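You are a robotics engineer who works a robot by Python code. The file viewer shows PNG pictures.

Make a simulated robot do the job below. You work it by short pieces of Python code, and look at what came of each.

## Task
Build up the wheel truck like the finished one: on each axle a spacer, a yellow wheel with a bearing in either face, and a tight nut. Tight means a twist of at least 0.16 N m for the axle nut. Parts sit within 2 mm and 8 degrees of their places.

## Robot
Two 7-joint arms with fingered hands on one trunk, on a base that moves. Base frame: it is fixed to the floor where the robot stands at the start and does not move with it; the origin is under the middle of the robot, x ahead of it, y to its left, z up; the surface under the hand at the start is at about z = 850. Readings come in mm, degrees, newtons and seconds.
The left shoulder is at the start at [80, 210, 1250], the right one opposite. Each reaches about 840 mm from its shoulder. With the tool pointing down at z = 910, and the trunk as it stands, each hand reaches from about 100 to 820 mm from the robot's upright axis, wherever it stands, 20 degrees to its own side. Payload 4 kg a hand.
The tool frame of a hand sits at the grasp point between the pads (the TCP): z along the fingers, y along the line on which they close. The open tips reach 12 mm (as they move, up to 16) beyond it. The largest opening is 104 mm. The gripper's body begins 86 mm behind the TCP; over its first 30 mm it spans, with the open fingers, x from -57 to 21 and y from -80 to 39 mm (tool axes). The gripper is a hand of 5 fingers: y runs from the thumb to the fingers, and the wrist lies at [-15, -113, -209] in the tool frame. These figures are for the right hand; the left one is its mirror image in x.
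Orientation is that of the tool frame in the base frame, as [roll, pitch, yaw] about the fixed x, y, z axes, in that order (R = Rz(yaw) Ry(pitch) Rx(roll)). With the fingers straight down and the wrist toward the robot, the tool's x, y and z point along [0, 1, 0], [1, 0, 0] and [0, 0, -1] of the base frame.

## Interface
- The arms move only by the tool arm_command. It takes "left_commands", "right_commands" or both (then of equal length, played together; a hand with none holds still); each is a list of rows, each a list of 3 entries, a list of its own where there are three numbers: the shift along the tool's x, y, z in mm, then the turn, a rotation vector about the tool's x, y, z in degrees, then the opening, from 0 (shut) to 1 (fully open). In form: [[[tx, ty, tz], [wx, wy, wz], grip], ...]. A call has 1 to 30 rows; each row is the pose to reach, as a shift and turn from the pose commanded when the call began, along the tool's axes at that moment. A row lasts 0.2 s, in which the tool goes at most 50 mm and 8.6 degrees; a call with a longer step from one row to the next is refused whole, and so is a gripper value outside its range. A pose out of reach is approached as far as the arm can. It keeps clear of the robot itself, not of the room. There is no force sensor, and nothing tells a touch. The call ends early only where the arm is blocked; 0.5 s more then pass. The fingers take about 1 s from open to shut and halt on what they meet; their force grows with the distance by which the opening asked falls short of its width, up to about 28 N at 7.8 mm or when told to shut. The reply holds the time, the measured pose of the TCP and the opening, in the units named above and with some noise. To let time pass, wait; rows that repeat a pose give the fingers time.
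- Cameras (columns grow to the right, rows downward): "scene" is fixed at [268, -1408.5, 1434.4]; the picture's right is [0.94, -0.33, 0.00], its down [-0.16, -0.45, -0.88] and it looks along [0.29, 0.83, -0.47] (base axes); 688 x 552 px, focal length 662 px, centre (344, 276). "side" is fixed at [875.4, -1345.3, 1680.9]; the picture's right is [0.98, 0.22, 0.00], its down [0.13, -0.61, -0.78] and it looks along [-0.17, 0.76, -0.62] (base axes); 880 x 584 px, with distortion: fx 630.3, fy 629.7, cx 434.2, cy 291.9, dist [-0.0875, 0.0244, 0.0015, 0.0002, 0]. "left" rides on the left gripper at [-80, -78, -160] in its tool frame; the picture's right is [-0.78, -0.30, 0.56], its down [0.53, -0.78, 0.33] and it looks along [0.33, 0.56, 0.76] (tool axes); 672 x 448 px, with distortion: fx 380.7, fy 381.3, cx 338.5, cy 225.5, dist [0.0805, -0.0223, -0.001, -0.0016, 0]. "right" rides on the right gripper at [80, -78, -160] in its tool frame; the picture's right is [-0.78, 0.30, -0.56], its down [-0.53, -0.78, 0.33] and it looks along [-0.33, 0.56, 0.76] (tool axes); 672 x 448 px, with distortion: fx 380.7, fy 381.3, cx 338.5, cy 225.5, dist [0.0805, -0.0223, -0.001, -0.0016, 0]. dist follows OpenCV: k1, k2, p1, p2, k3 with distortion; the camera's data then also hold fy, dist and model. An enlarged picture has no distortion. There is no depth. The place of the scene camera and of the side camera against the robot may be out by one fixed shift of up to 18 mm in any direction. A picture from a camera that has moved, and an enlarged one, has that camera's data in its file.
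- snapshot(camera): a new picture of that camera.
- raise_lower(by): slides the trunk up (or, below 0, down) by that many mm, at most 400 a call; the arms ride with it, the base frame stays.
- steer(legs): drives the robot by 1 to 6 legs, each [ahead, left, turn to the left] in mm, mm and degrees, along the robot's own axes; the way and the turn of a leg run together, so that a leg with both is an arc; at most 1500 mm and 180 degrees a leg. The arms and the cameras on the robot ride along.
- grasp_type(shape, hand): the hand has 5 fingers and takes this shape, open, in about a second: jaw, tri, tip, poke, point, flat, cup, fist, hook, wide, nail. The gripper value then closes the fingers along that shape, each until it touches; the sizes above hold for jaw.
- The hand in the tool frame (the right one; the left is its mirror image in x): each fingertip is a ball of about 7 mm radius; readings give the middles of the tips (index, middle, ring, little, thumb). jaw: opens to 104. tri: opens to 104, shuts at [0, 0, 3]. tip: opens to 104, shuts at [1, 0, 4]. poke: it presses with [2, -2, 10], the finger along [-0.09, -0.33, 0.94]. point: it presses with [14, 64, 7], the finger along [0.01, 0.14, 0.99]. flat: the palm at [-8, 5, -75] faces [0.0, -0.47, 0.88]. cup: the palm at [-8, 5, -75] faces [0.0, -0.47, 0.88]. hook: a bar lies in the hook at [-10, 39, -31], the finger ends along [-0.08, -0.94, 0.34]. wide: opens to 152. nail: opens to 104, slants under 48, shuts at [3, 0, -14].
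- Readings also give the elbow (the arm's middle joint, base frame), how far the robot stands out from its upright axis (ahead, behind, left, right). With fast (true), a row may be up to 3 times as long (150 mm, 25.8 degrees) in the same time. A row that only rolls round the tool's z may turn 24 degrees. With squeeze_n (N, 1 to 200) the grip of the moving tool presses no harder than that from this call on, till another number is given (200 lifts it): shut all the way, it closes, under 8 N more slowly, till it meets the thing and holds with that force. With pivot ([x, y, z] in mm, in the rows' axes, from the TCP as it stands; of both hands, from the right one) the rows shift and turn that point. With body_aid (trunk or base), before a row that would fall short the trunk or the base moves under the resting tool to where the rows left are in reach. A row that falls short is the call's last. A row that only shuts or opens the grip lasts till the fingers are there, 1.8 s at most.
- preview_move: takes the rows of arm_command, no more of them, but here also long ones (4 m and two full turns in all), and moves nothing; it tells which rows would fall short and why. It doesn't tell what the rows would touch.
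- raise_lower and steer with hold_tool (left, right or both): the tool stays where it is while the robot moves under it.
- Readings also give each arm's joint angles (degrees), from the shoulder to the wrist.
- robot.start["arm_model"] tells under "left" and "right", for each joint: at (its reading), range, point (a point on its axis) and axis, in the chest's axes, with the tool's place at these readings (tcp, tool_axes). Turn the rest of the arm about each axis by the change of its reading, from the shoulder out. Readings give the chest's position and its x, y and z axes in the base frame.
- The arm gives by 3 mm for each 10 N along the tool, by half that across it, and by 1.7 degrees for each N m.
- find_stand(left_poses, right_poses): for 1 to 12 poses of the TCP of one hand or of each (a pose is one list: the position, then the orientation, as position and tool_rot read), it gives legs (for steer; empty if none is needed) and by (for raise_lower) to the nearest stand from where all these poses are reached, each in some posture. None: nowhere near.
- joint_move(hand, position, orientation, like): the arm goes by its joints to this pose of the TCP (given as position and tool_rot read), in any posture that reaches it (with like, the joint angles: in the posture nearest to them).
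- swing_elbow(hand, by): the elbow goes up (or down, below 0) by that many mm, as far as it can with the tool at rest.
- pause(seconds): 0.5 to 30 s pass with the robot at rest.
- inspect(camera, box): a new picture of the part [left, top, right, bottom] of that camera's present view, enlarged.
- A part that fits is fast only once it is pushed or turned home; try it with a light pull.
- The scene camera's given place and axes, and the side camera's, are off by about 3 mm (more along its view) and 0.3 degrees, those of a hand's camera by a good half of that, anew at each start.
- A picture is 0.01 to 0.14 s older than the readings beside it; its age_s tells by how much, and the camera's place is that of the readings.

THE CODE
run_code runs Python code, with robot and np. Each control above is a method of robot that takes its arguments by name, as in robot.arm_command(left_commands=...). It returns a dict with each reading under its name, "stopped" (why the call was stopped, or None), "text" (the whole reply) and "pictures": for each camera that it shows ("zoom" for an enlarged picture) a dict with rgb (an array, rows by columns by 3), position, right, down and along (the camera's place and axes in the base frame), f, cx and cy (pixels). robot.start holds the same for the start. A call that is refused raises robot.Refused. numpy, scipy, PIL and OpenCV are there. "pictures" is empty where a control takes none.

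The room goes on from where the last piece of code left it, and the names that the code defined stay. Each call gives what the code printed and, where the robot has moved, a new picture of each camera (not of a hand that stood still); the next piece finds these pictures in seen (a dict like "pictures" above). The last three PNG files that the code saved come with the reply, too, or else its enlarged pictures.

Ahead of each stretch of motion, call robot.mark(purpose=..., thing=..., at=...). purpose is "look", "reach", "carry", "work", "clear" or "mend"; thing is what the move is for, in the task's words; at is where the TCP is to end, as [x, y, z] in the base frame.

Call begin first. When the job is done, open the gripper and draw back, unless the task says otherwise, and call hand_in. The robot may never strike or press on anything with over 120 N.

Request:
begin()

```text
The code runs in /workdir/runs/start0.
clock: 0.0
left_position: [571.4, -0.6, 1168.5]
left_tool_rot: [-179.8, -0.1, 90.0]
left_opening: 103.8
left_shape: jaw
left_fingertips: [[-4.8, 56.7, 2.5], [11.1, 59.1, 4.5], [27.8, 59.5, 0.4], [43.1, 57.1, -18.7], [-0.1, -58.9, 2.8]]
left_joint angles: [-28.5, 68.1, 1.8, 77.9, -19.0, -110.9, 14.9]
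left_elbow: [320.9, 81.1, 1119.8]
right_position: [440.7, -328.1, 1146.0]
right_tool_rot: [-179.9, -0.2, 90.0]
right_opening: 103.6
right_shape: jaw
right_fingertips: [[6.2, 57.1, 2.7], [-10.9, 59.0, 3.6], [-28.3, 58.7, -0.2], [-43.1, 57.3, -19.2], [-0.2, -59.5, 1.7]]
right_joint angles: [57.6, 62.1, -33.2, 113.2, 53.8, -115.4, 16.7]
right_elbow: [207.0, -431.9, 1093.0]
trunk travel left (down, up): [-625.0, 215.0]
robot x, y, heading: [1.7, -0.2, 0.1]
stands out: [648.0, 270.0, 296.0, 507.0]
chest position: [2.7, -1.8, 1250.1]
chest axes: [[1.0, 0.0, -0.0027], [0.0, 1.0, 0.0014], [0.0027, -0.0014, 1.0]]
at 0 s; pictures: scene, right, left, side
```

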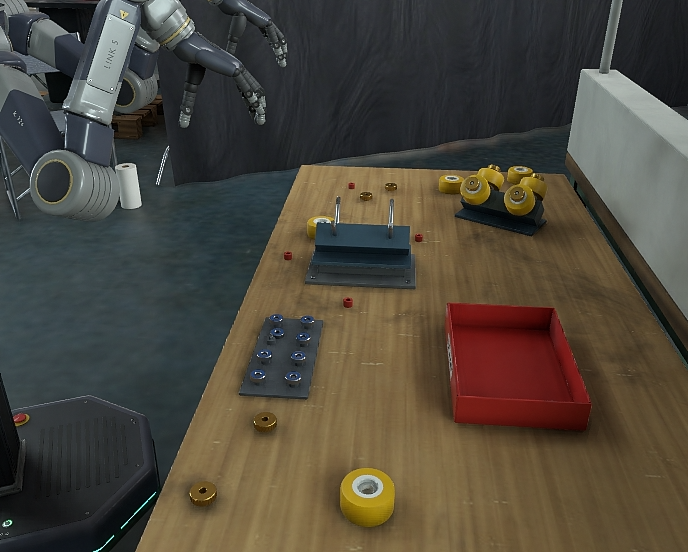

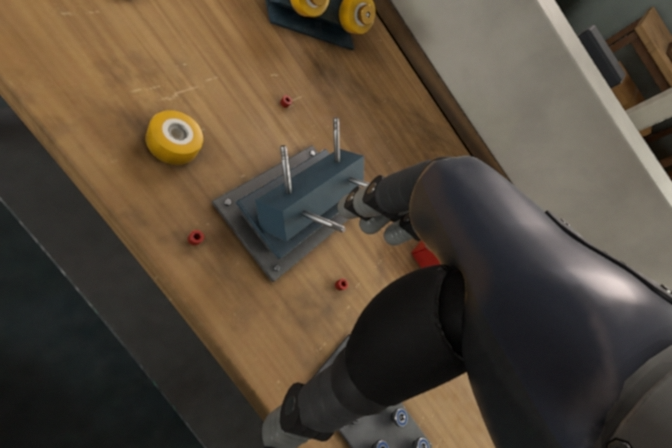

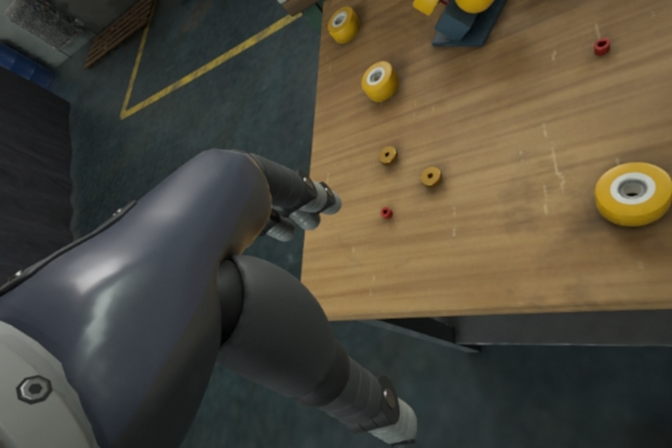

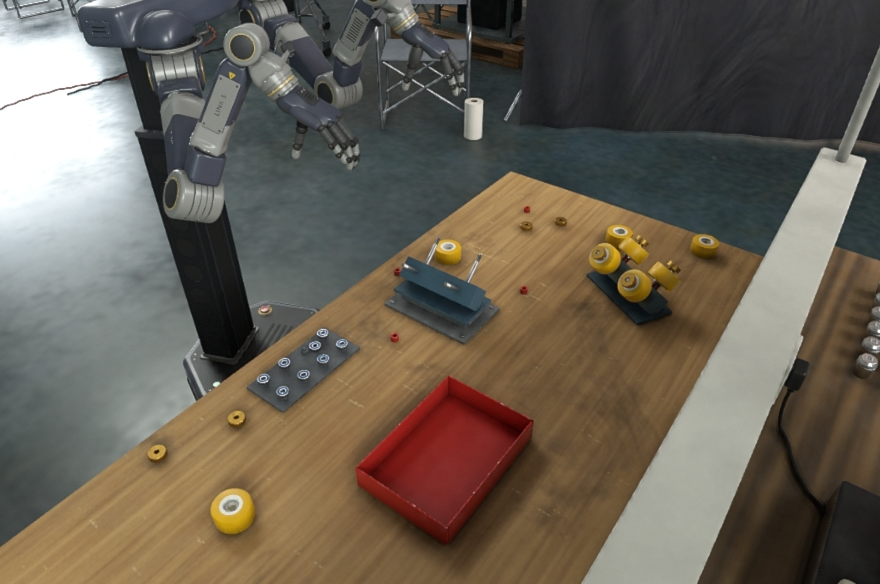

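```python
from PIL import Image
import cv2, os
print(robot.start.keys())
print(robot.start['arm_model'])
for k,v in robot.start['pictures'].items():
    print(k,{a:b for a,b in v.items() if a!='rgb'})
Z={}
def zoom(cam,box,name=None):
    r=robot.inspect(camera=cam,box=box)
    p=r['pictures']['zoom']
    if name:
        Z[name]=p
        Image.fromarray(p['rgb']).save(name+'.png')
    return p
p=zoom('side',[570,210,740,340],'a1')
print({a:b for a,b in p.items() if a!='rgb'}, p['rgb'].shape)
zoom('side',[370,220,540,350],'a2')
zoom('side',[230,310,380,420],'a3')
```

```text
dict_keys(['stopped', 'text', 'clock', 'left_position', 'left_tool_rot', 'left_opening', 'left_shape', 'left_fingertips', 'left_joint angles', 'left_elbow', 'right_position', 'right_tool_rot', 'right_opening', 'right_shape', 'right_fingertips', 'right_joint angles', 'right_elbow', 'trunk travel left (down, up)', 'robot x, y, heading', 'stands out', 'chest position', 'chest axes', 'pictures', 'arm_model'])
{'left': {'at': [-28.48, 68.09, 1.79, 77.93, -18.99, -110.86, 14.88], 'range': [[-107.0, 107.0], [-66.0, 124.0], [-147.0, 147.0], [2.0, 147.0], [-164.0, 164.0], [-115.0, 115.0], [-172.0, 172.0]], 'point': [[76.4, 211.8, 70.0], [76.6, 211.7, 0.0], [150.1, 171.9, -33.3], [314.8, 81.8, -129.6], [348.5, 67.0, -38.8], [451.2, 18.4, 130.7], [493.6, 18.3, 74.9]], 'axis': [[-0.0027, 0.0014, 1.0], [-0.4768, -0.879, -0.0001], [-0.8165, 0.4429, 0.3703], [-0.4664, -0.8841, 0.0289], [-0.5033, 0.2384, -0.8306], [-0.2043, -0.9668, -0.1537], [-0.6053, 0.0014, 0.796]], 'slides': [False, False, False, False, False, False, False], 'tcp': [565.6, 3.0, -78.0], 'tool_axes': [[-0.0001, 1.0, -0.0018], [1.0, 0.0001, 0.0044], [0.0044, -0.0018, -1.0]]}, 'right': {'at': [57.57, 62.1, -33.15, 113.16, 53.79, -115.44, 16.67], 'range':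 [[-107.0, 107.0], [-66.0, 124.0], [-147.0, 147.0], [2.0, 147.0], [-164.0, 164.0], [-115.0, 115.0], [-172.0, 172.0]], 'point': [[76.4, -208.2, 70.6], [76.6, -208.3, 0.6], [119.4, -275.5, -41.3], [205.8, -431.5, -153.9], [232.9, -392.5, -68.1], [320.4, -339.4, 108.3], [362.8, -339.5, 52.6]], 'axis': [[0.0027, -0.0014, -1.0], [-0.844, -0.5363, -0.0016], [0.4753, -0.7465, -0.4656], [-0.5707, -0.6643, 0.4827], [0.4288, 0.2602, 0.8651], [0.2279, -0.9578, 0.1751], [0.6053, -0.0015, -0.796]], 'slides': [False, False, False, False, False, False, False], 'tcp': [434.8, -324.8, -100.4], 'tool_axes': [[0.0005, 1.0, -0.0015], [1.0, -0.0005, 0.0043], [0.0043, -0.0015, -1.0]]}}
scene {'position': array([  268. , -1408.5,  1434.4]), 'right': array([ 0.9425, -0.3342,  0.    ]), 'down': array([-0.1582, -0.446 , -0.8809]), 'along': array([ 0.2944,  0.8303, -0.4732]), 'f': 661.8, 'cx': 344.0, 'cy': 276.0, 'age_s': 0.104}
right {'position': array([ 363.7, -248.2, 1304.6]), 'right': array([ 0.2977, -0.7772,  0.5545]), 'down': array([-0.777 , -0.5347, -0.3322]), 'along': array([ 0.5546, -0.3319, -0.7631]), 'f': 380.7, 'cx': 338.5, 'cy': 225.5, 'fy': 381.3, 'dist': array([ 0.0805, -0.0223, -0.001 , -0.0016,  0.    ]), 'model': 'radial', 'age_s': 0.106}
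left {'position': array([ 494.4,  -81.2, 1327.8]), 'right': array([-0.2964, -0.7754, -0.5576]), 'down': array([-0.7776,  0.5348, -0.3304]), 'along': array([ 0.5545,  0.3358, -0.7615]), 'f': 380.7, 'cx': 338.5, 'cy': 225.5, 'fy': 381.3, 'dist': array([ 0.0805, -0.0223, -0.001 , -0.0016,  0.    ]), 'model': 'radial', 'age_s': 0.085}
side {'position': array([  875.4, -1345.3,  1680.9]), 'right': array([0.9764, 0.216 , 0.    ]), 'down': array([ 0.1348, -0.6093, -0.7814]), 'along': array([-0.1688,  0.763 , -0.624 ]), 'f': 630.3, 'cx': 434.2, 'cy': 291.9, 'fy': 629.7, 'dist': array([-0.0875,  0.0244,  0.0015,  0.0002,  0.    ]), 'model': 'radial', 'age_s': 0.118}
{'position': array([  875.4, -1345.3,  1680.9]), 'right': array([0.9764, 0.216 , 0.    ]), 'down': array([ 0.1348, -0.6093, -0.7814]), 'along': array([-0.1688,  0.763 , -0.624 ]), 'f': 2752.7, 'cx': -540.2, 'cy': 366.9, 'age_s': 0.118} (580, 880, 3)
at 0 s; pictures: a1.png, a2.png, a3.png
```

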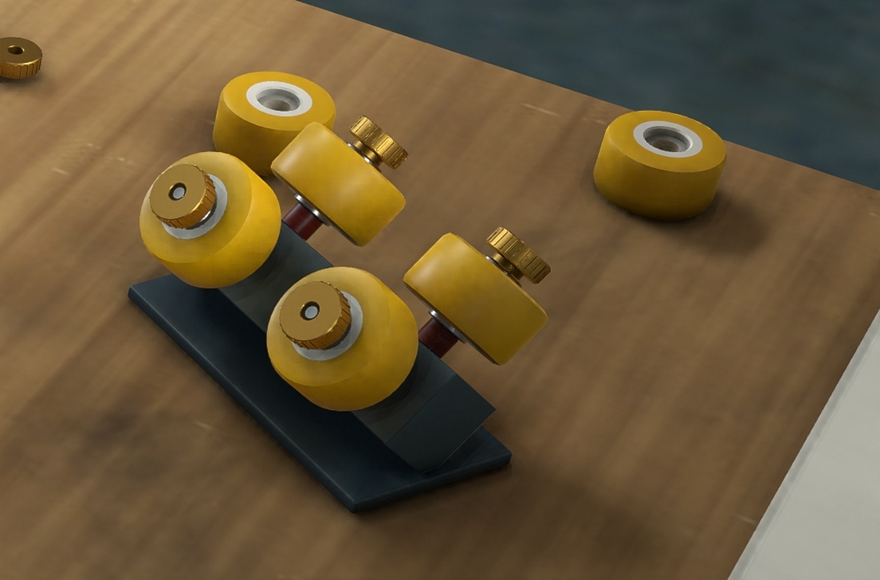

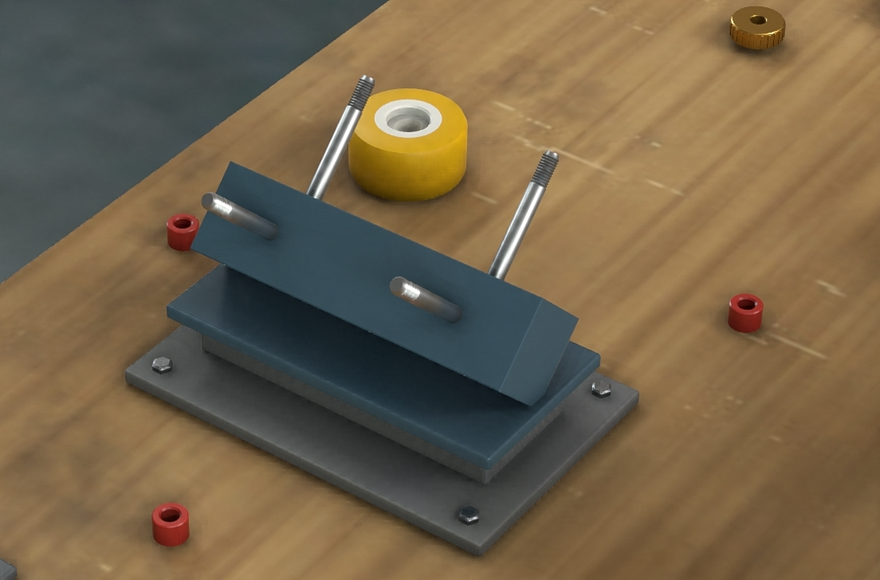

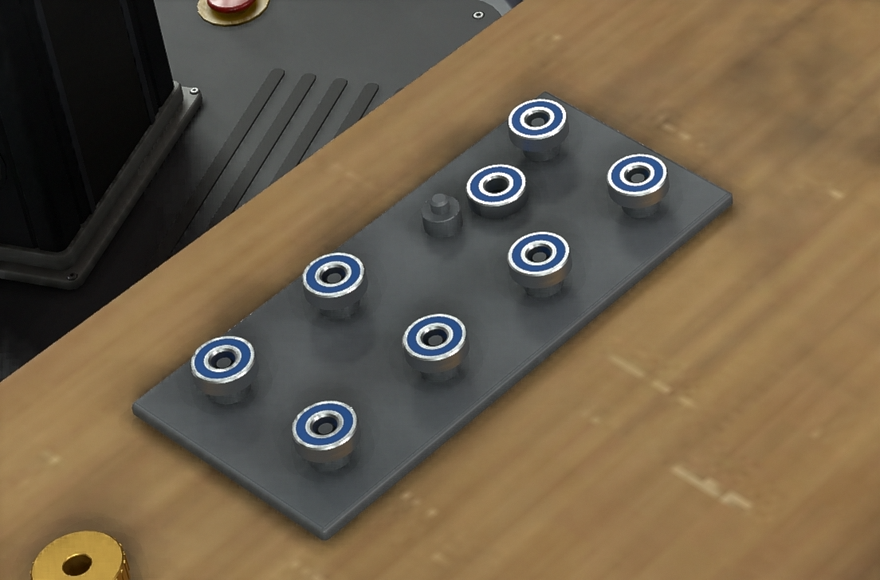

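```python
zoom('scene',[295,185,435,297],'b1')
zoom('scene',[430,150,560,254],'b2')
zoom('scene',[225,305,340,405],'b3')
```

```text
at 0 s; pictures: b1.png, b2.png, b3.png
```

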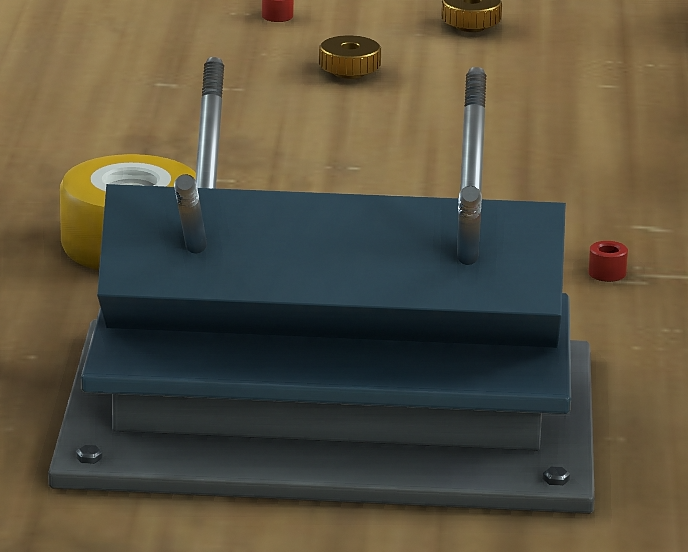

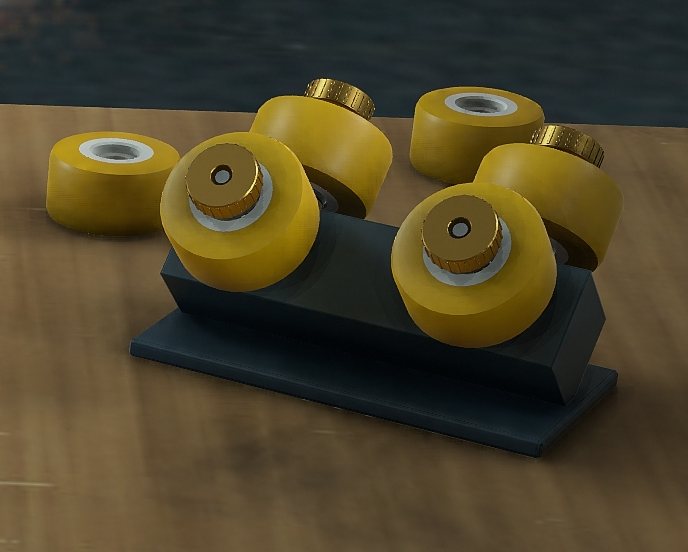

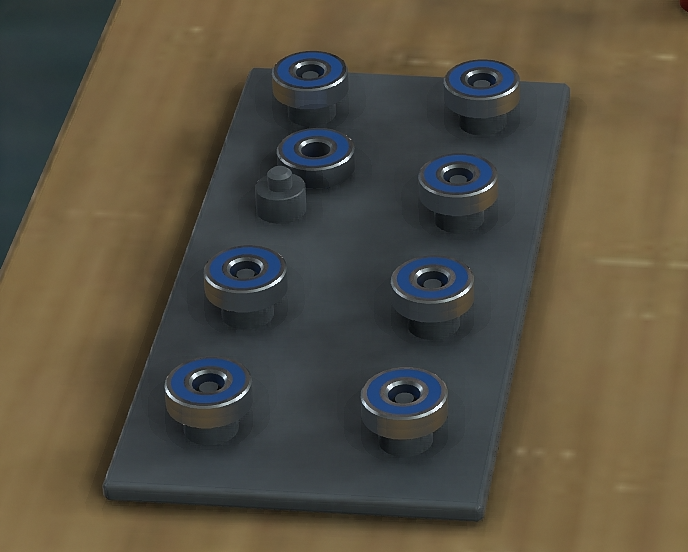

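```python
zoom('scene',[325,460,415,535],'c1')
zoom('side',[130,395,290,545],'c2')
zoom('right',[200,100,400,290],'c3')
```

```text
at 0 s; pictures: c1.png, c2.png, c3.png
```

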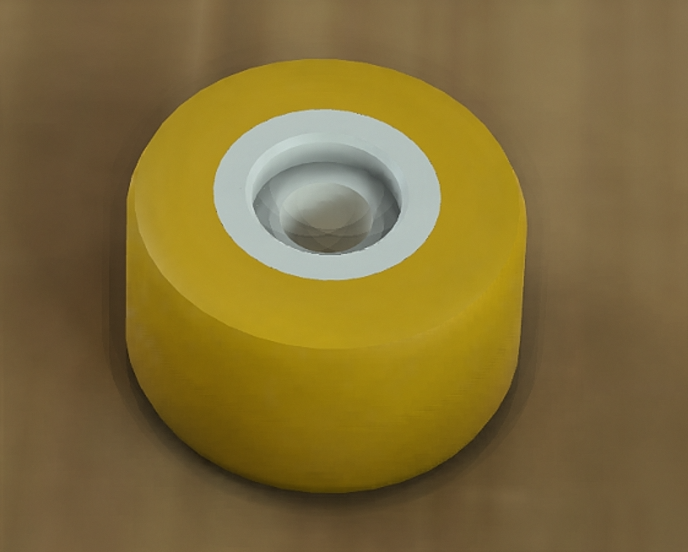

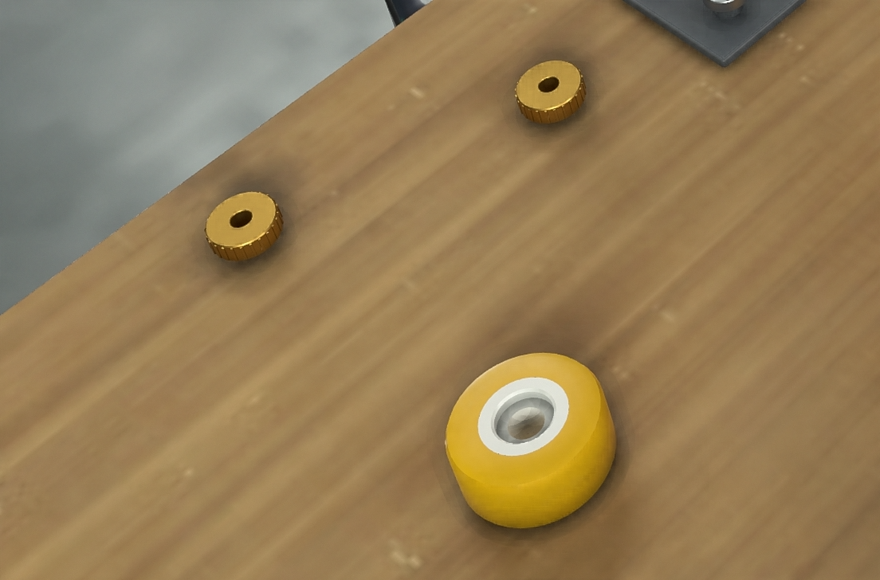

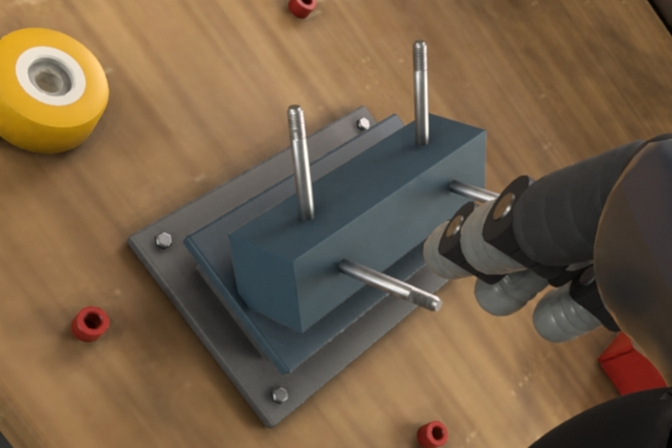

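```python
from scipy.spatial.transform import Rotation as Rot
from scipy.optimize import least_squares
np.set_printoptions(precision=2,suppress=True,linewidth=160)
def camR(p): return np.array([p['right'],p['down'],p['along']])
def ray(p,uv):
    u,v=uv
    f=p['f']; fy=p.get('fy',f)
    if p.get('dist') is not None:
        K=np.array([[f,0,p['cx']],[0,fy,p['cy']],[0,0,1.]])
        x,y=cv2.undistortPointsIter(np.array([[[u,v]]],float),K,np.array(p['dist'],float),None,None,(3,50,1e-9))[0,0]
    else:
        x=(u-p['cx'])/f; y=(v-p['cy'])/fy
    d=camR(p).T@np.array([x,y,1.]); return np.array(p['position'],float),d/np.linalg.norm(d)
def proj(p,X):
    X=np.atleast_2d(np.array(X,float))
    c=(X-p['position'])@camR(p).T
    x=c[:,0]/c[:,2]; y=c[:,1]/c[:,2]
    if p.get('dist') is not None:
        k1,k2,p1,p2,k3=p['dist']; r2=x*x+y*y; s=1+k1*r2+k2*r2*r2+k3*r2**3
        x,y=x*s+2*p1*x*y+p2*(r2+2*x*x), y*s+p1*(r2+2*y*y)+2*p2*x*y
    o=np.stack([p['f']*x+p['cx'],p.get('fy',p['f'])*y+p['cy']],1)
    return o[0] if len(o)==1 else o
def onz(p,uv,z):
    o,d=ray(p,uv); return o+d*(z-o[2])/d[2]
def tri(obs):
    A=np.zeros((3,3));b=np.zeros(3);R=[]
    for p,uv in obs:
        o,d=ray(p,uv);M=np.eye(3)-np.outer(d,d);A+=M;b+=M@o;R.append((o,M))
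    X=np.linalg.solve(A,b); return X,np.array([np.linalg.norm(M@(X-o)) for o,M in R])
P0=robot.start['pictures']
S,D,RC,LC=P0['scene'],P0['side'],P0['right'],P0['left']
pts={'wheelA':((367,485),(232,504)),'wheelB':((322,219),(449,245)),'wheelC':((451,177),(620,230)),'wheelD':((520,168),(706,239)),
'nut1':((203,490),(157,451)),'nut2':((265,419),(236,416)),'nut3':((366,194),(526,224)),'nut4':((391,185),(561,219)),
'sp1':((348,300),(394,336)),'sp2':((288,254),(397,270)),'sp3':((418,236),(523,288)),'sp4':((351,184),(527,208))}
for k,(a,b) in pts.items(): print(k,*tri([(S,a),(D,b)]))
print('axles')
for a,b,c in [((185,184),(210,201),(435,303)),((470,194),(399,285),None),((214,60),(367,78),(295,108)),((476,70),(550,154),(420,43))]:
    print(*tri([(Z['b1'],a),(Z['a2'],b)]))
    if c: print('   with hand',*tri([(Z['b1'],a),(Z['a2'],b),(Z['c3'],c)]))
for a,b in [((195,247),(270,233)),((468,258),(453,314))]:
    print(*tri([(Z['b1'],a),(Z['a2'],b)]))
print('bearings')
for a,b in [((309,70),(538,119)),((482,78),(638,174)),((315,147),(496,184)),((458,175),(539,253)),((245,268),(334,273)),((433,278),(435,336)),((208,381),(223,359)),((404,391),(325,425))]:
    print(*tri([(Z['b3'],a),(Z['a3'],b)]))
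```

```text
wheelA [ 474.85 -905.58  874.23] [1.89 1.89]
wheelB [ 653.   -189.66  880.77] [3.18 3.18]
wheelC [1033.96  -37.8   877.76] [1.52 1.52]
wheelD [1232.68  -32.77  877.61] [0.15 0.15]
nut1 [ 301.12 -834.15  856.22] [2.45 2.45]
nut2 [ 396.6  -738.77  858.13] [1.61 1.61]
nut3 [812.59 -32.05 859.58] [1.79 1.79]
nut4 [895.07  11.2  857.78] [0.7 0.7]
sp1 [ 604.64 -483.74  856.45] [2.51 2.51]
sp2 [ 554.39 -275.75  856.23] [2.36 2.36]
sp3 [ 832.4  -279.7   854.91] [1.27 1.27]
sp4 [806.5   53.86 854.6 ] [2.74 2.74]
axles
[ 605.42 -401.49  968.07] [2.54 2.54]
   with hand [ 606.01 -400.88  968.13] [2.47 2.78 1.26]
[ 697.46 -442.77  968.28] [2.03 2.03]
[ 652.37 -297.21  970.46] [2.39 2.39]
   with hand [ 652.82 -295.85  970.12] [2.2  2.69 0.97]
[ 743.95 -339.15  970.32] [1.92 1.92]
   with hand [ 744.55 -337.22  969.65] [1.69 2.35 0.96]
[ 621.94 -362.41  924.4 ] [2.1 2.1]
[ 714.19 -404.13  924.72] [1.15 1.15]
bearings
[ 470.62 -512.95  864.95] [3.12 3.12]
[ 516.98 -534.17  865.47] [2.66 2.66]
[ 464.46 -542.11  857.47] [2.95 2.95]
[ 496.08 -579.96  864.94] [2.48 2.48]
[ 429.21 -604.54  864.89] [2.71 2.71]
[ 475.53 -626.05  865.22] [2.48 2.48]
[ 408.47 -650.85  864.76] [2.93 2.93]
[ 454.76 -671.88  865.01] [2.75 2.75]
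at 0 s; pictures: none, as the robot has not moved
```

```python
import time
def up(p,box,name,scale=3):
    im=Image.fromarray(p['rgb']).crop(box); im=im.resize((im.width*scale,im.height*scale),Image.BICUBIC); im.save(name+'.png')
p=zoom('side',[625,245,695,300],'d1'); print(p['f'])
p=zoom('side',[585,220,655,280],'d2'); print(p['f'])
p=zoom('scene',[340,170,410,215],'d3'); print(p['f'])
```

```text
6549.3
6001.2
6504.4
at 0 s; pictures: d1.png, d2.png, d3.png
```

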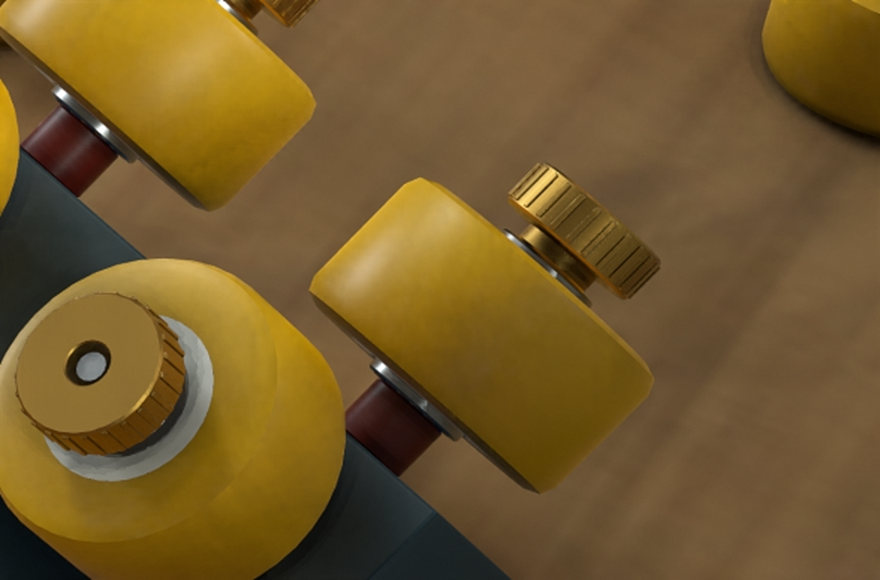

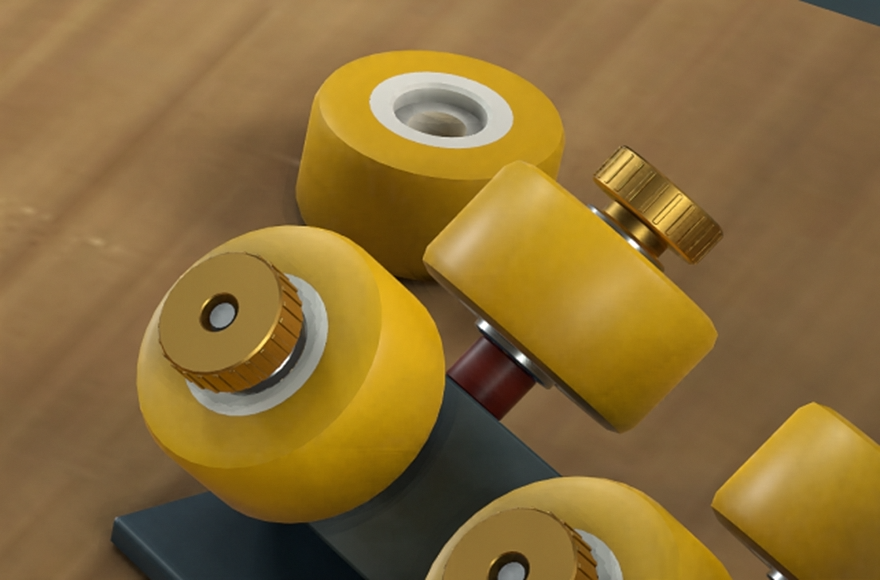

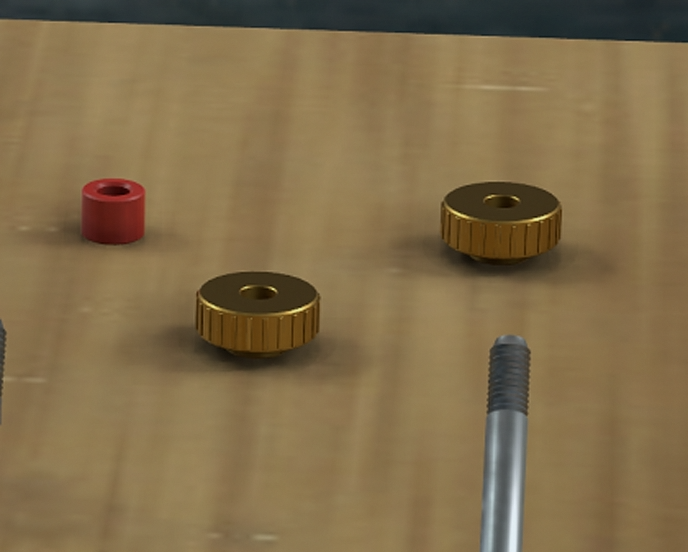

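```python
from scipy.ndimage import map_coordinates, gaussian_filter, gaussian_filter1d
from PIL import ImageDraw
def unit(v): v=np.array(v,float); return v/np.linalg.norm(v)
def basis(n):
    n=unit(n); a=np.cross(n,[1,0,0]) if abs(n[0])<0.9 else np.cross(n,[0,1,0]); a=unit(a); return a,np.cross(n,a)
def circ(c,n,r,N=72,th=None):
    a,b=basis(n); th=np.linspace(0,2*np.pi,N,endpoint=False) if th is None else th
    return np.array(c)+r*(np.outer(np.cos(th),a)+np.outer(np.sin(th),b))
# camera corrections: [dx,dy,dz, rx,ry,rz] in the camera's own axes (mm, deg)
CORR={k:np.zeros(6) for k in ['scene','side','left','right']}
def cc(p,corr=None):
    c=CORR[p['cam']] if corr is None else corr
    R=camR(p).T
    U,_,Vt=np.linalg.svd(R); R=U@Vt
    q=dict(p); q['position']=np.array(p['position'])+R@c[:3]
    R2=R@Rot.from_rotvec(np.radians(c[3:6])).as_matrix()
    q['right'],q['down'],q['along']=R2[:,0],R2[:,1],R2[:,2]; return q
for k in P0: P0[k]['cam']=k
LAST={k:P0[k] for k in P0}
def zat(cam,X,mag=6.0,base=None):
    b=LAST[cam] if base is None else base
    u,v=proj(cc(b),X); H,W=b['rgb'].shape[:2]
    w,h=W/mag/2,H/mag/2
    u=np.clip(u,w,W-w); v=np.clip(v,h,H-h)
    r=robot.inspect(camera=cam,box=[int(round(u-w)),int(round(v-h)),int(round(u+w)),int(round(v+h))])
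    p=r['pictures']['zoom']; p['cam']=cam; return p
def feat(rgb,kind):
    f=rgb.astype(float); R,G,B=f[...,0],f[...,1],f[...,2]
    if kind=='B': return B
    if kind=='L': return (R+G+B)/3
    if kind=='blue': return (B-R)
    if kind=='red': return 255*(R-G)/(R+G+10)
    if kind=='yel': return 255*((R+G)/2-B)/((R+G)/2+B+10)
def edges(p,P3,Pout,kind,sign,rng=8,sig=1.0,thr=2.0):
    # P3 model points, Pout the same points pushed outward; sign: +1 feature rises outward, -1 falls, 0 either (kind 'C': colour)
    q=cc(p); uv=proj(q,P3); uo=proj(q,Pout); n=uo-uv; n/=np.linalg.norm(n,axis=1)[:,None]
    return edges2(p,uv,n,kind,sign,rng,sig,thr)
def edges2(p,uv,n,kind,sign,rng=8,sig=1.0,thr=2.0):
    s=np.arange(-rng-3,rng+3.01,0.25); out=[];idx=[]
    H,W=p['rgb'].shape[:2]
    ims=[p['rgb'][...,i].astype(float) for i in range(3)] if kind=='C' else [feat(p['rgb'],kind)]
    for i in range(len(uv)):
        t=np.array([-n[i,1],n[i,0]]); L=uv[i]+np.outer(s,n[i])
        if L[:,0].min()<2 or L[:,1].min()<2 or L[:,0].max()>W-3 or L[:,1].max()>H-3: continue
        gs=[]
        for im in ims:
            pr=np.mean([map_coordinates(im,[(L+k*t)[:,1]-PO,(L+k*t)[:,0]-PO],order=1) for k in(-1,0,1)],0)
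            gs.append(gaussian_filter1d(pr,sig*4,order=1)*4)
        g=np.sqrt(np.sum(np.square(gs),0)) if (kind=='C' or sign==0) else gs[0]*sign
        g=g.copy(); g[:12]=-1e9; g[-12:]=-1e9; j=int(np.argmax(g))
        if g[j]<thr or j<=12 or j>=len(s)-13: continue
        d=0.5*(g[j-1]-g[j+1])/(g[j-1]-2*g[j]+g[j+1])
        out.append(uv[i]+(s[j]+d*0.25)*n[i]); idx.append(i)
    return np.array(out).reshape(-1,2),np.array(idx,int)
PO=0.5
def circ_edges(p,c,n,r,kind,sign,rng=8,N=60,sig=1.0,thr=2.0,part=None):
    q=cc(p); P=circ(c,n,r,N); uv=proj(q,P); t=np.roll(uv,-1,0)-np.roll(uv,1,0); t/=np.linalg.norm(t,axis=1)[:,None]
    nn=np.stack([t[:,1],-t[:,0]],1); 
    if np.mean(np.sum(nn*(uv-uv.mean(0)),1))<0: nn=-nn
    if part is not None:
        w=(q['position']-np.array(c)); w=unit(w-unit(n)*(w@unit(n))); dd=(P-np.array(c))@w/r
        m=dd>part[0]; m&=dd<part[1]; uv,nn=uv[m],nn[m]
    return edges2(p,uv,nn,kind,sign,rng,sig,thr)[0]
def circ_res(q,E,c,n,r):
    # signed image distance (px) from the edge points to the projected circle
    uv=proj(q,circ(c,n,r,240)); d=((E[:,None,:]-uv[None])**2).sum(2); j=d.argmin(1)
    t=uv[(j+1)%240]-uv[j-1]; t/=np.linalg.norm(t,axis=1)[:,None]; nn=np.stack([t[:,1],-t[:,0]],1)
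    sg=np.sign(np.sum(nn*(uv[j]-uv.mean(0)),1))
    return np.sum((E-uv[j])*nn,1)*sg
def crop_draw(p,X,half,curves=(),pts=(),size=300):
    q=cc(p); u,v=proj(q,X); sc=size/(2*half)
    M=np.array([[sc,0,-(u-PO-half)*sc],[0,sc,-(v-PO-half)*sc]])
    im=cv2.warpAffine(p['rgb'],M,(size,size),flags=cv2.INTER_CUBIC)
    tr=lambda a:(np.atleast_2d(a)-[u-half,v-half])*sc
    for C in curves:
        for a in tr(proj(q,C)): cv2.circle(im,(int(a[0]*16),int(a[1]*16)),10,(0,255,0),-1,cv2.LINE_AA,4)
    for E in pts:
        if len(E):
            for a in tr(E): cv2.circle(im,(int(a[0]*16),int(a[1]*16)),14,(255,0,255),-1,cv2.LINE_AA,4)
    return im
def sheet(ims,name,cols=4):
    h,w=ims[0].shape[:2]; rows=(len(ims)+cols-1)//cols; A=np.zeros((rows*h,cols*w,3),np.uint8)
    for i,m in enumerate(ims): A[i//cols*h:i//cols*h+h,i%cols*w:i%cols*w+w]=m
    Image.fromarray(A).save(name+'.png')
UP=np.array([0,0,1.])
W0={'A':[474.85,-905.58,876],'B':[653,-189.66,878],'C':[1033.96,-37.8,878],'D':[1232.68,-32.77,878]}
ZW={}
ims=[]
for k,X in W0.items():
    for cam in ['scene','side','left','right']:
        u,v=proj(LAST[cam],X); H,W=LAST[cam]['rgb'].shape[:2]
        if 0<u<W and 0<v<H and (np.array(X)-LAST[cam]['position'])@LAST[cam]['along']>0 and not (cam=='right' and k=='A'):
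            p=zat(cam,X,6 if cam in('scene','side') else 4); ZW[k,cam]=p
            dist=np.linalg.norm(X-p['position'])
            ims.append(crop_draw(p,X,40*p['f']/dist,[circ(X,UP,15)])); print(k,cam,p['f'])
sheet(ims,'s1')
```

```text
A scene 3970.7
A side 3511.1
B scene 3959.2
B side 3750.8
B left 1549.9
B right 1541.1
C scene 3959.2
C side 3688.7
C left 1537.1
D scene 3970.7
D side 3600.5
D left 1540.1
at 0 s; pictures: s1.png
```

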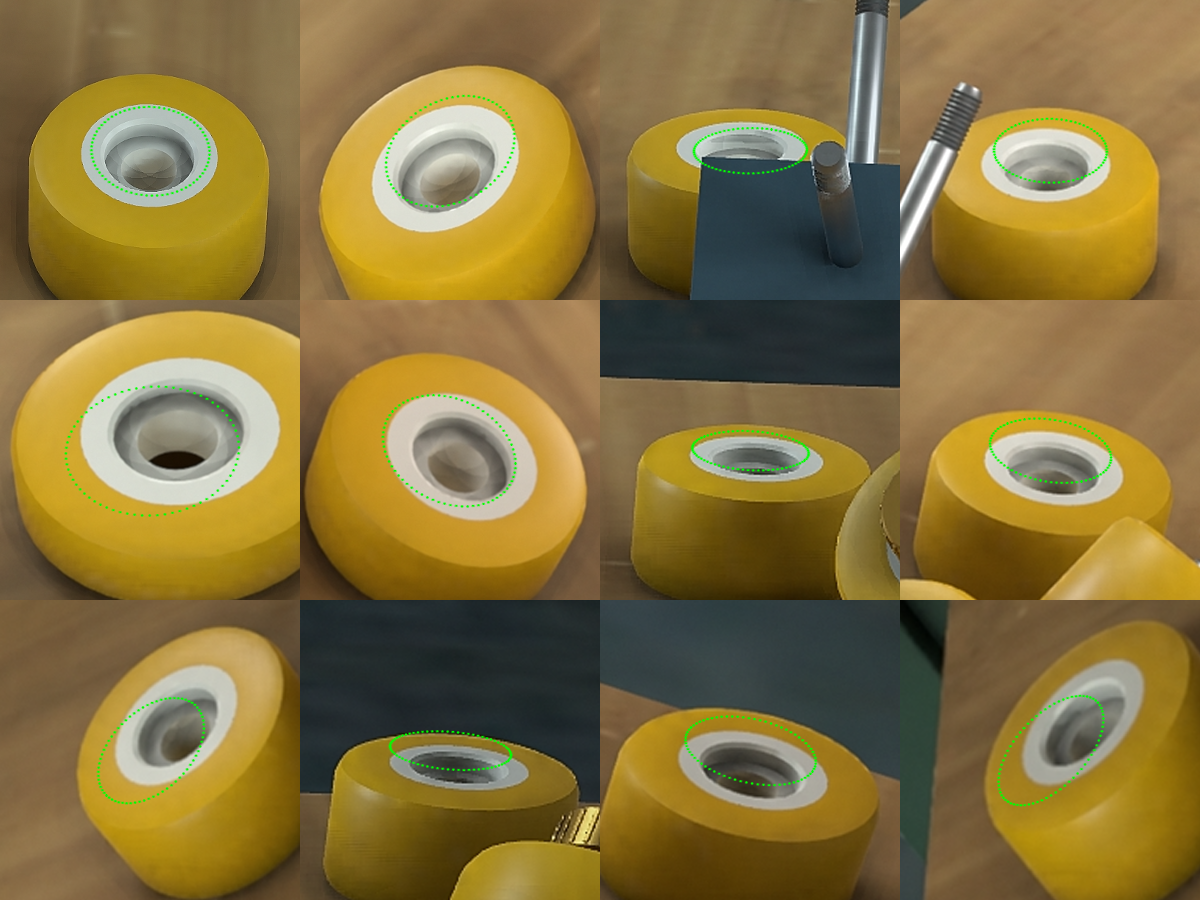

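```python
def fit1(p,X,n,r,kind,sign,rngs=(12,5,3),free_r=False,sig=1.0,thr=2.0,part=None,N=60):
    # fit a circle in one picture (shift across the line of sight)
    q=cc(p); X=np.array(X,float); a,b=basis(X-q['position'])
    for rg in rngs:
        E=circ_edges(p,X,n,r,kind,sign,rg,N,sig,thr,part)
        if len(E)<8: return None
        f=lambda x:circ_res(q,E,X+a*x[0]+b*x[1],n,r+(x[2] if free_r else 0))
        s=least_squares(f,np.zeros(3),loss='soft_l1',f_scale=0.4,diff_step=None,x_scale=1.0,jac='3-point')
        X=X+a*s.x[0]+b*s.x[1]; r=r+(s.x[2] if free_r else 0)
    res=circ_res(q,E,X,n,r); m=np.abs(res)<max(0.8,2.5*np.median(np.abs(res)))
    return dict(X=X,r=r,E=E[m],rms=res[m].std(),n=int(m.sum()),p=p)
OBS=[]  # (name, picture, edge points)
ims=[]
def blob_center(p,X,mask,half):
    u,v=proj(cc(p),X); n,lab,st,cen=cv2.connectedComponentsWithStats(mask.astype(np.uint8))
    best=None
    for i in range(1,n):
        c=st[i,:2]+st[i,2:4]/2
        if np.hypot(c[0]-u,c[1]-v)<half and (best is None or st[i,4]>best[0]): best=(st[i,4],c)
    return best[1]
for (k,cam),p in ZW.items():
    if (k,cam)==('B','scene'): continue
    X=np.array(W0[k]); dist=np.linalg.norm(X-p['position'])
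    m=(feat(p['rgb'],'yel')<25)&(feat(p['rgb'],'L')>95)
    c=blob_center(p,X,m,15*p['f']/dist)
    o,d=ray(p,c); X1=o+d*dist
    F=fit1(p,X1,UP,17,'yel',+1,(8,4,3),True)
    print(k,cam,F['X'],round(F['r'],2),round(F['rms'],2),F['n'])
    OBS.append(('w'+k,p,F['E']))
    ims.append(crop_draw(p,F['X'],24*p['f']/dist,[],[F['E']]))
sheet(ims,'s1')
```

```text
A scene [ 474.34 -906.14  875.31] 17.4 0.24 60
A side [ 474.94 -909.06  874.06] 17.23 0.06 60
B side [ 652.26 -192.    874.84] 17.33 0.11 60
B left [ 653.34 -195.56  879.58] 17.17 0.11 60
B right [ 653.62 -192.7   878.01] 17.31 0.12 60
C scene [1035.1   -39.23  876.06] 17.4 0.23 60
C side [1035.38  -40.18  874.41] 17.43 0.16 60
C left [1034.88  -46.04  878.39] 17.31 0.15 60
D scene [1234.1   -35.33  874.15] 17.39 0.21 60
D side [1233.91  -35.44  874.2 ] 17.43 0.18 60
D left [1232.98  -42.32  877.56] 17.55 0.21 60
at 0 s; pictures: s1.png
```

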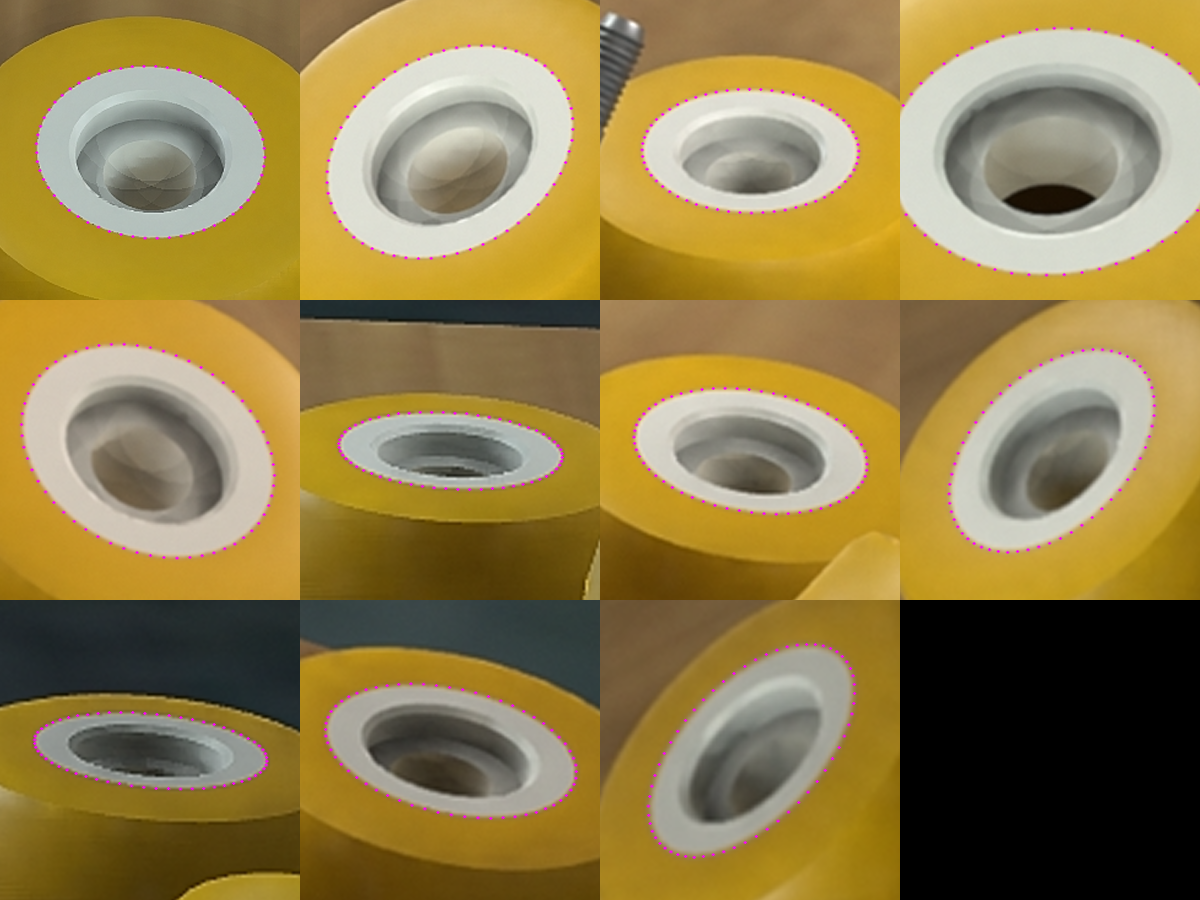

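```python
PTS=[] # (name, picture, uv)
for (k,cam),p in ZW.items():
    if (k,cam)==('B','scene'): continue
    E=[o[2] for o in OBS if o[1] is p][0]; X=np.array(W0[k]); dist=np.linalg.norm(X-p['position'])
    o,d=ray(p,E.mean(0)); F=fit1(p,o+d*dist,UP,17.3,'yel',+1,(4,3),True)
    PTS.append(('w'+k,p,proj(cc(p),F['X'])))
def vis(cam,X,m=5):
    b=LAST[cam]; u,v=proj(cc(b),X); H,W=b['rgb'].shape[:2]
    c=(np.array(X)-b['position'])@camR(b).T
    return m<u<W-m and m<v<H-m and c[2]>0 and np.hypot(c[0],c[1])/c[2]<1.15
B0={'b0':[470.62,-512.95,864.95],'b1':[516.98,-534.17,865.47],'b2':[464.46,-542.11,857.47],'b3':[496.08,-579.96,864.94],'b4':[429.21,-604.54,864.89],'b5':[475.53,-626.05,865.22],'b6':[408.47,-650.85,864.76],'b7':[454.76,-671.88,865.01]}
ims=[]
for k,X in B0.items():
    X=np.array(X)
    for cam in ['scene','side','right']:
        if not vis(cam,X): continue
        p=zat(cam,X,6 if cam in('scene','side') else 5); dist=np.linalg.norm(X-p['position'])
        m=feat(p['rgb'],'blue')>45
        try: c=blob_center(p,X,m,12*p['f']/dist)
        except Exception as e: print(k,cam,'none'); continue
        o,d=ray(p,c); F=fit1(p,o+d*dist,UP,9,'blue',-1,(4,3,2),True)
        if F is None: continue
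        print(k,cam,F['X'],round(F['r'],2),round(F['rms'],2),F['n'])
        if F['n']>40: PTS.append((k,p,proj(cc(p),F['X'])))
        ims.append(crop_draw(p,F['X'],16*p['f']/dist,[],[F['E']],200))
sheet(ims,'s1',6)
SP0={'sp1':[604.64,-483.74,855],'sp2':[554.39,-275.75,855],'sp3':[832.4,-279.7,855],'sp4':[806.5,53.86,855]}
N0={'n1':[301.12,-834.15,857],'n2':[396.6,-738.77,857],'n3':[812.59,-32.05,857],'n4':[895.07,11.2,857]}
ZS={};ims=[]
for k,X in {**SP0,**N0}.items():
    X=np.array(X)
    for cam in ['scene','side','left','right']:
        if not vis(cam,X): continue
        p=zat(cam,X,6 if cam in('scene','side') else 5); dist=np.linalg.norm(X-p['position']); ZS[k,cam]=p
        ims.append(crop_draw(p,X,(16 if k[0]=='s' else 24)*p['f']/dist,[],[],240)); print(k,cam,end='; ')
sheet(ims,'s2',6)
```

```text
b0 scene [ 469.78 -511.19  867.43] 9.55 0.21 60
b0 side [ 471.43 -514.54  862.93] 9.3 0.08 60
b0 right none
b1 scene [ 515.92 -532.61  867.41] 9.55 0.18 60
b1 side [ 517.7  -535.76  863.58] 9.29 0.13 60
b1 right none
b2 scene [ 463.5  -540.57  859.47] 9.48 0.13 60
b2 side [ 465.63 -543.87  855.17] 9.3 0.07 60
b2 right none
b3 scene [ 495.27 -578.31  867.03] 9.49 0.13 60
b3 side [ 496.82 -581.47  863.18] 9.27 0.08 60
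b3 right none
b4 scene [ 428.32 -602.91  866.95] 9.5 0.13 60
b4 side [ 430.06 -606.47  862.68] 9.31 0.1 60
b5 scene [ 474.5  -624.46  867.03] 9.48 0.12 60
b5 side [ 476.33 -627.63  863.44] 9.28 0.08 60
b5 right [ 478.4  -627.05  866.83] 9.27 0.06 60
b6 scene [ 407.49 -649.06  866.91] 9.5 0.13 60
b6 side [ 409.34 -652.56  862.81] 9.32 0.12 60
b7 scene [ 453.79 -670.28  866.77] 9.48 0.13 60
b7 side [ 455.6  -673.51  863.24] 9.31 0.09 60
sp1 scene; sp1 side; sp1 right; sp2 scene; sp2 side; sp2 right; sp3 scene; sp3 side; sp3 left; sp3 right; sp4 scene; sp4 side; sp4 left; n1 scene; n1 side; n2 scene; n2 side; n3 scene; n3 side; n3 left; n4 scene; n4 side; n4 left;
at 0 s; pictures: s1.png, s2.png
```

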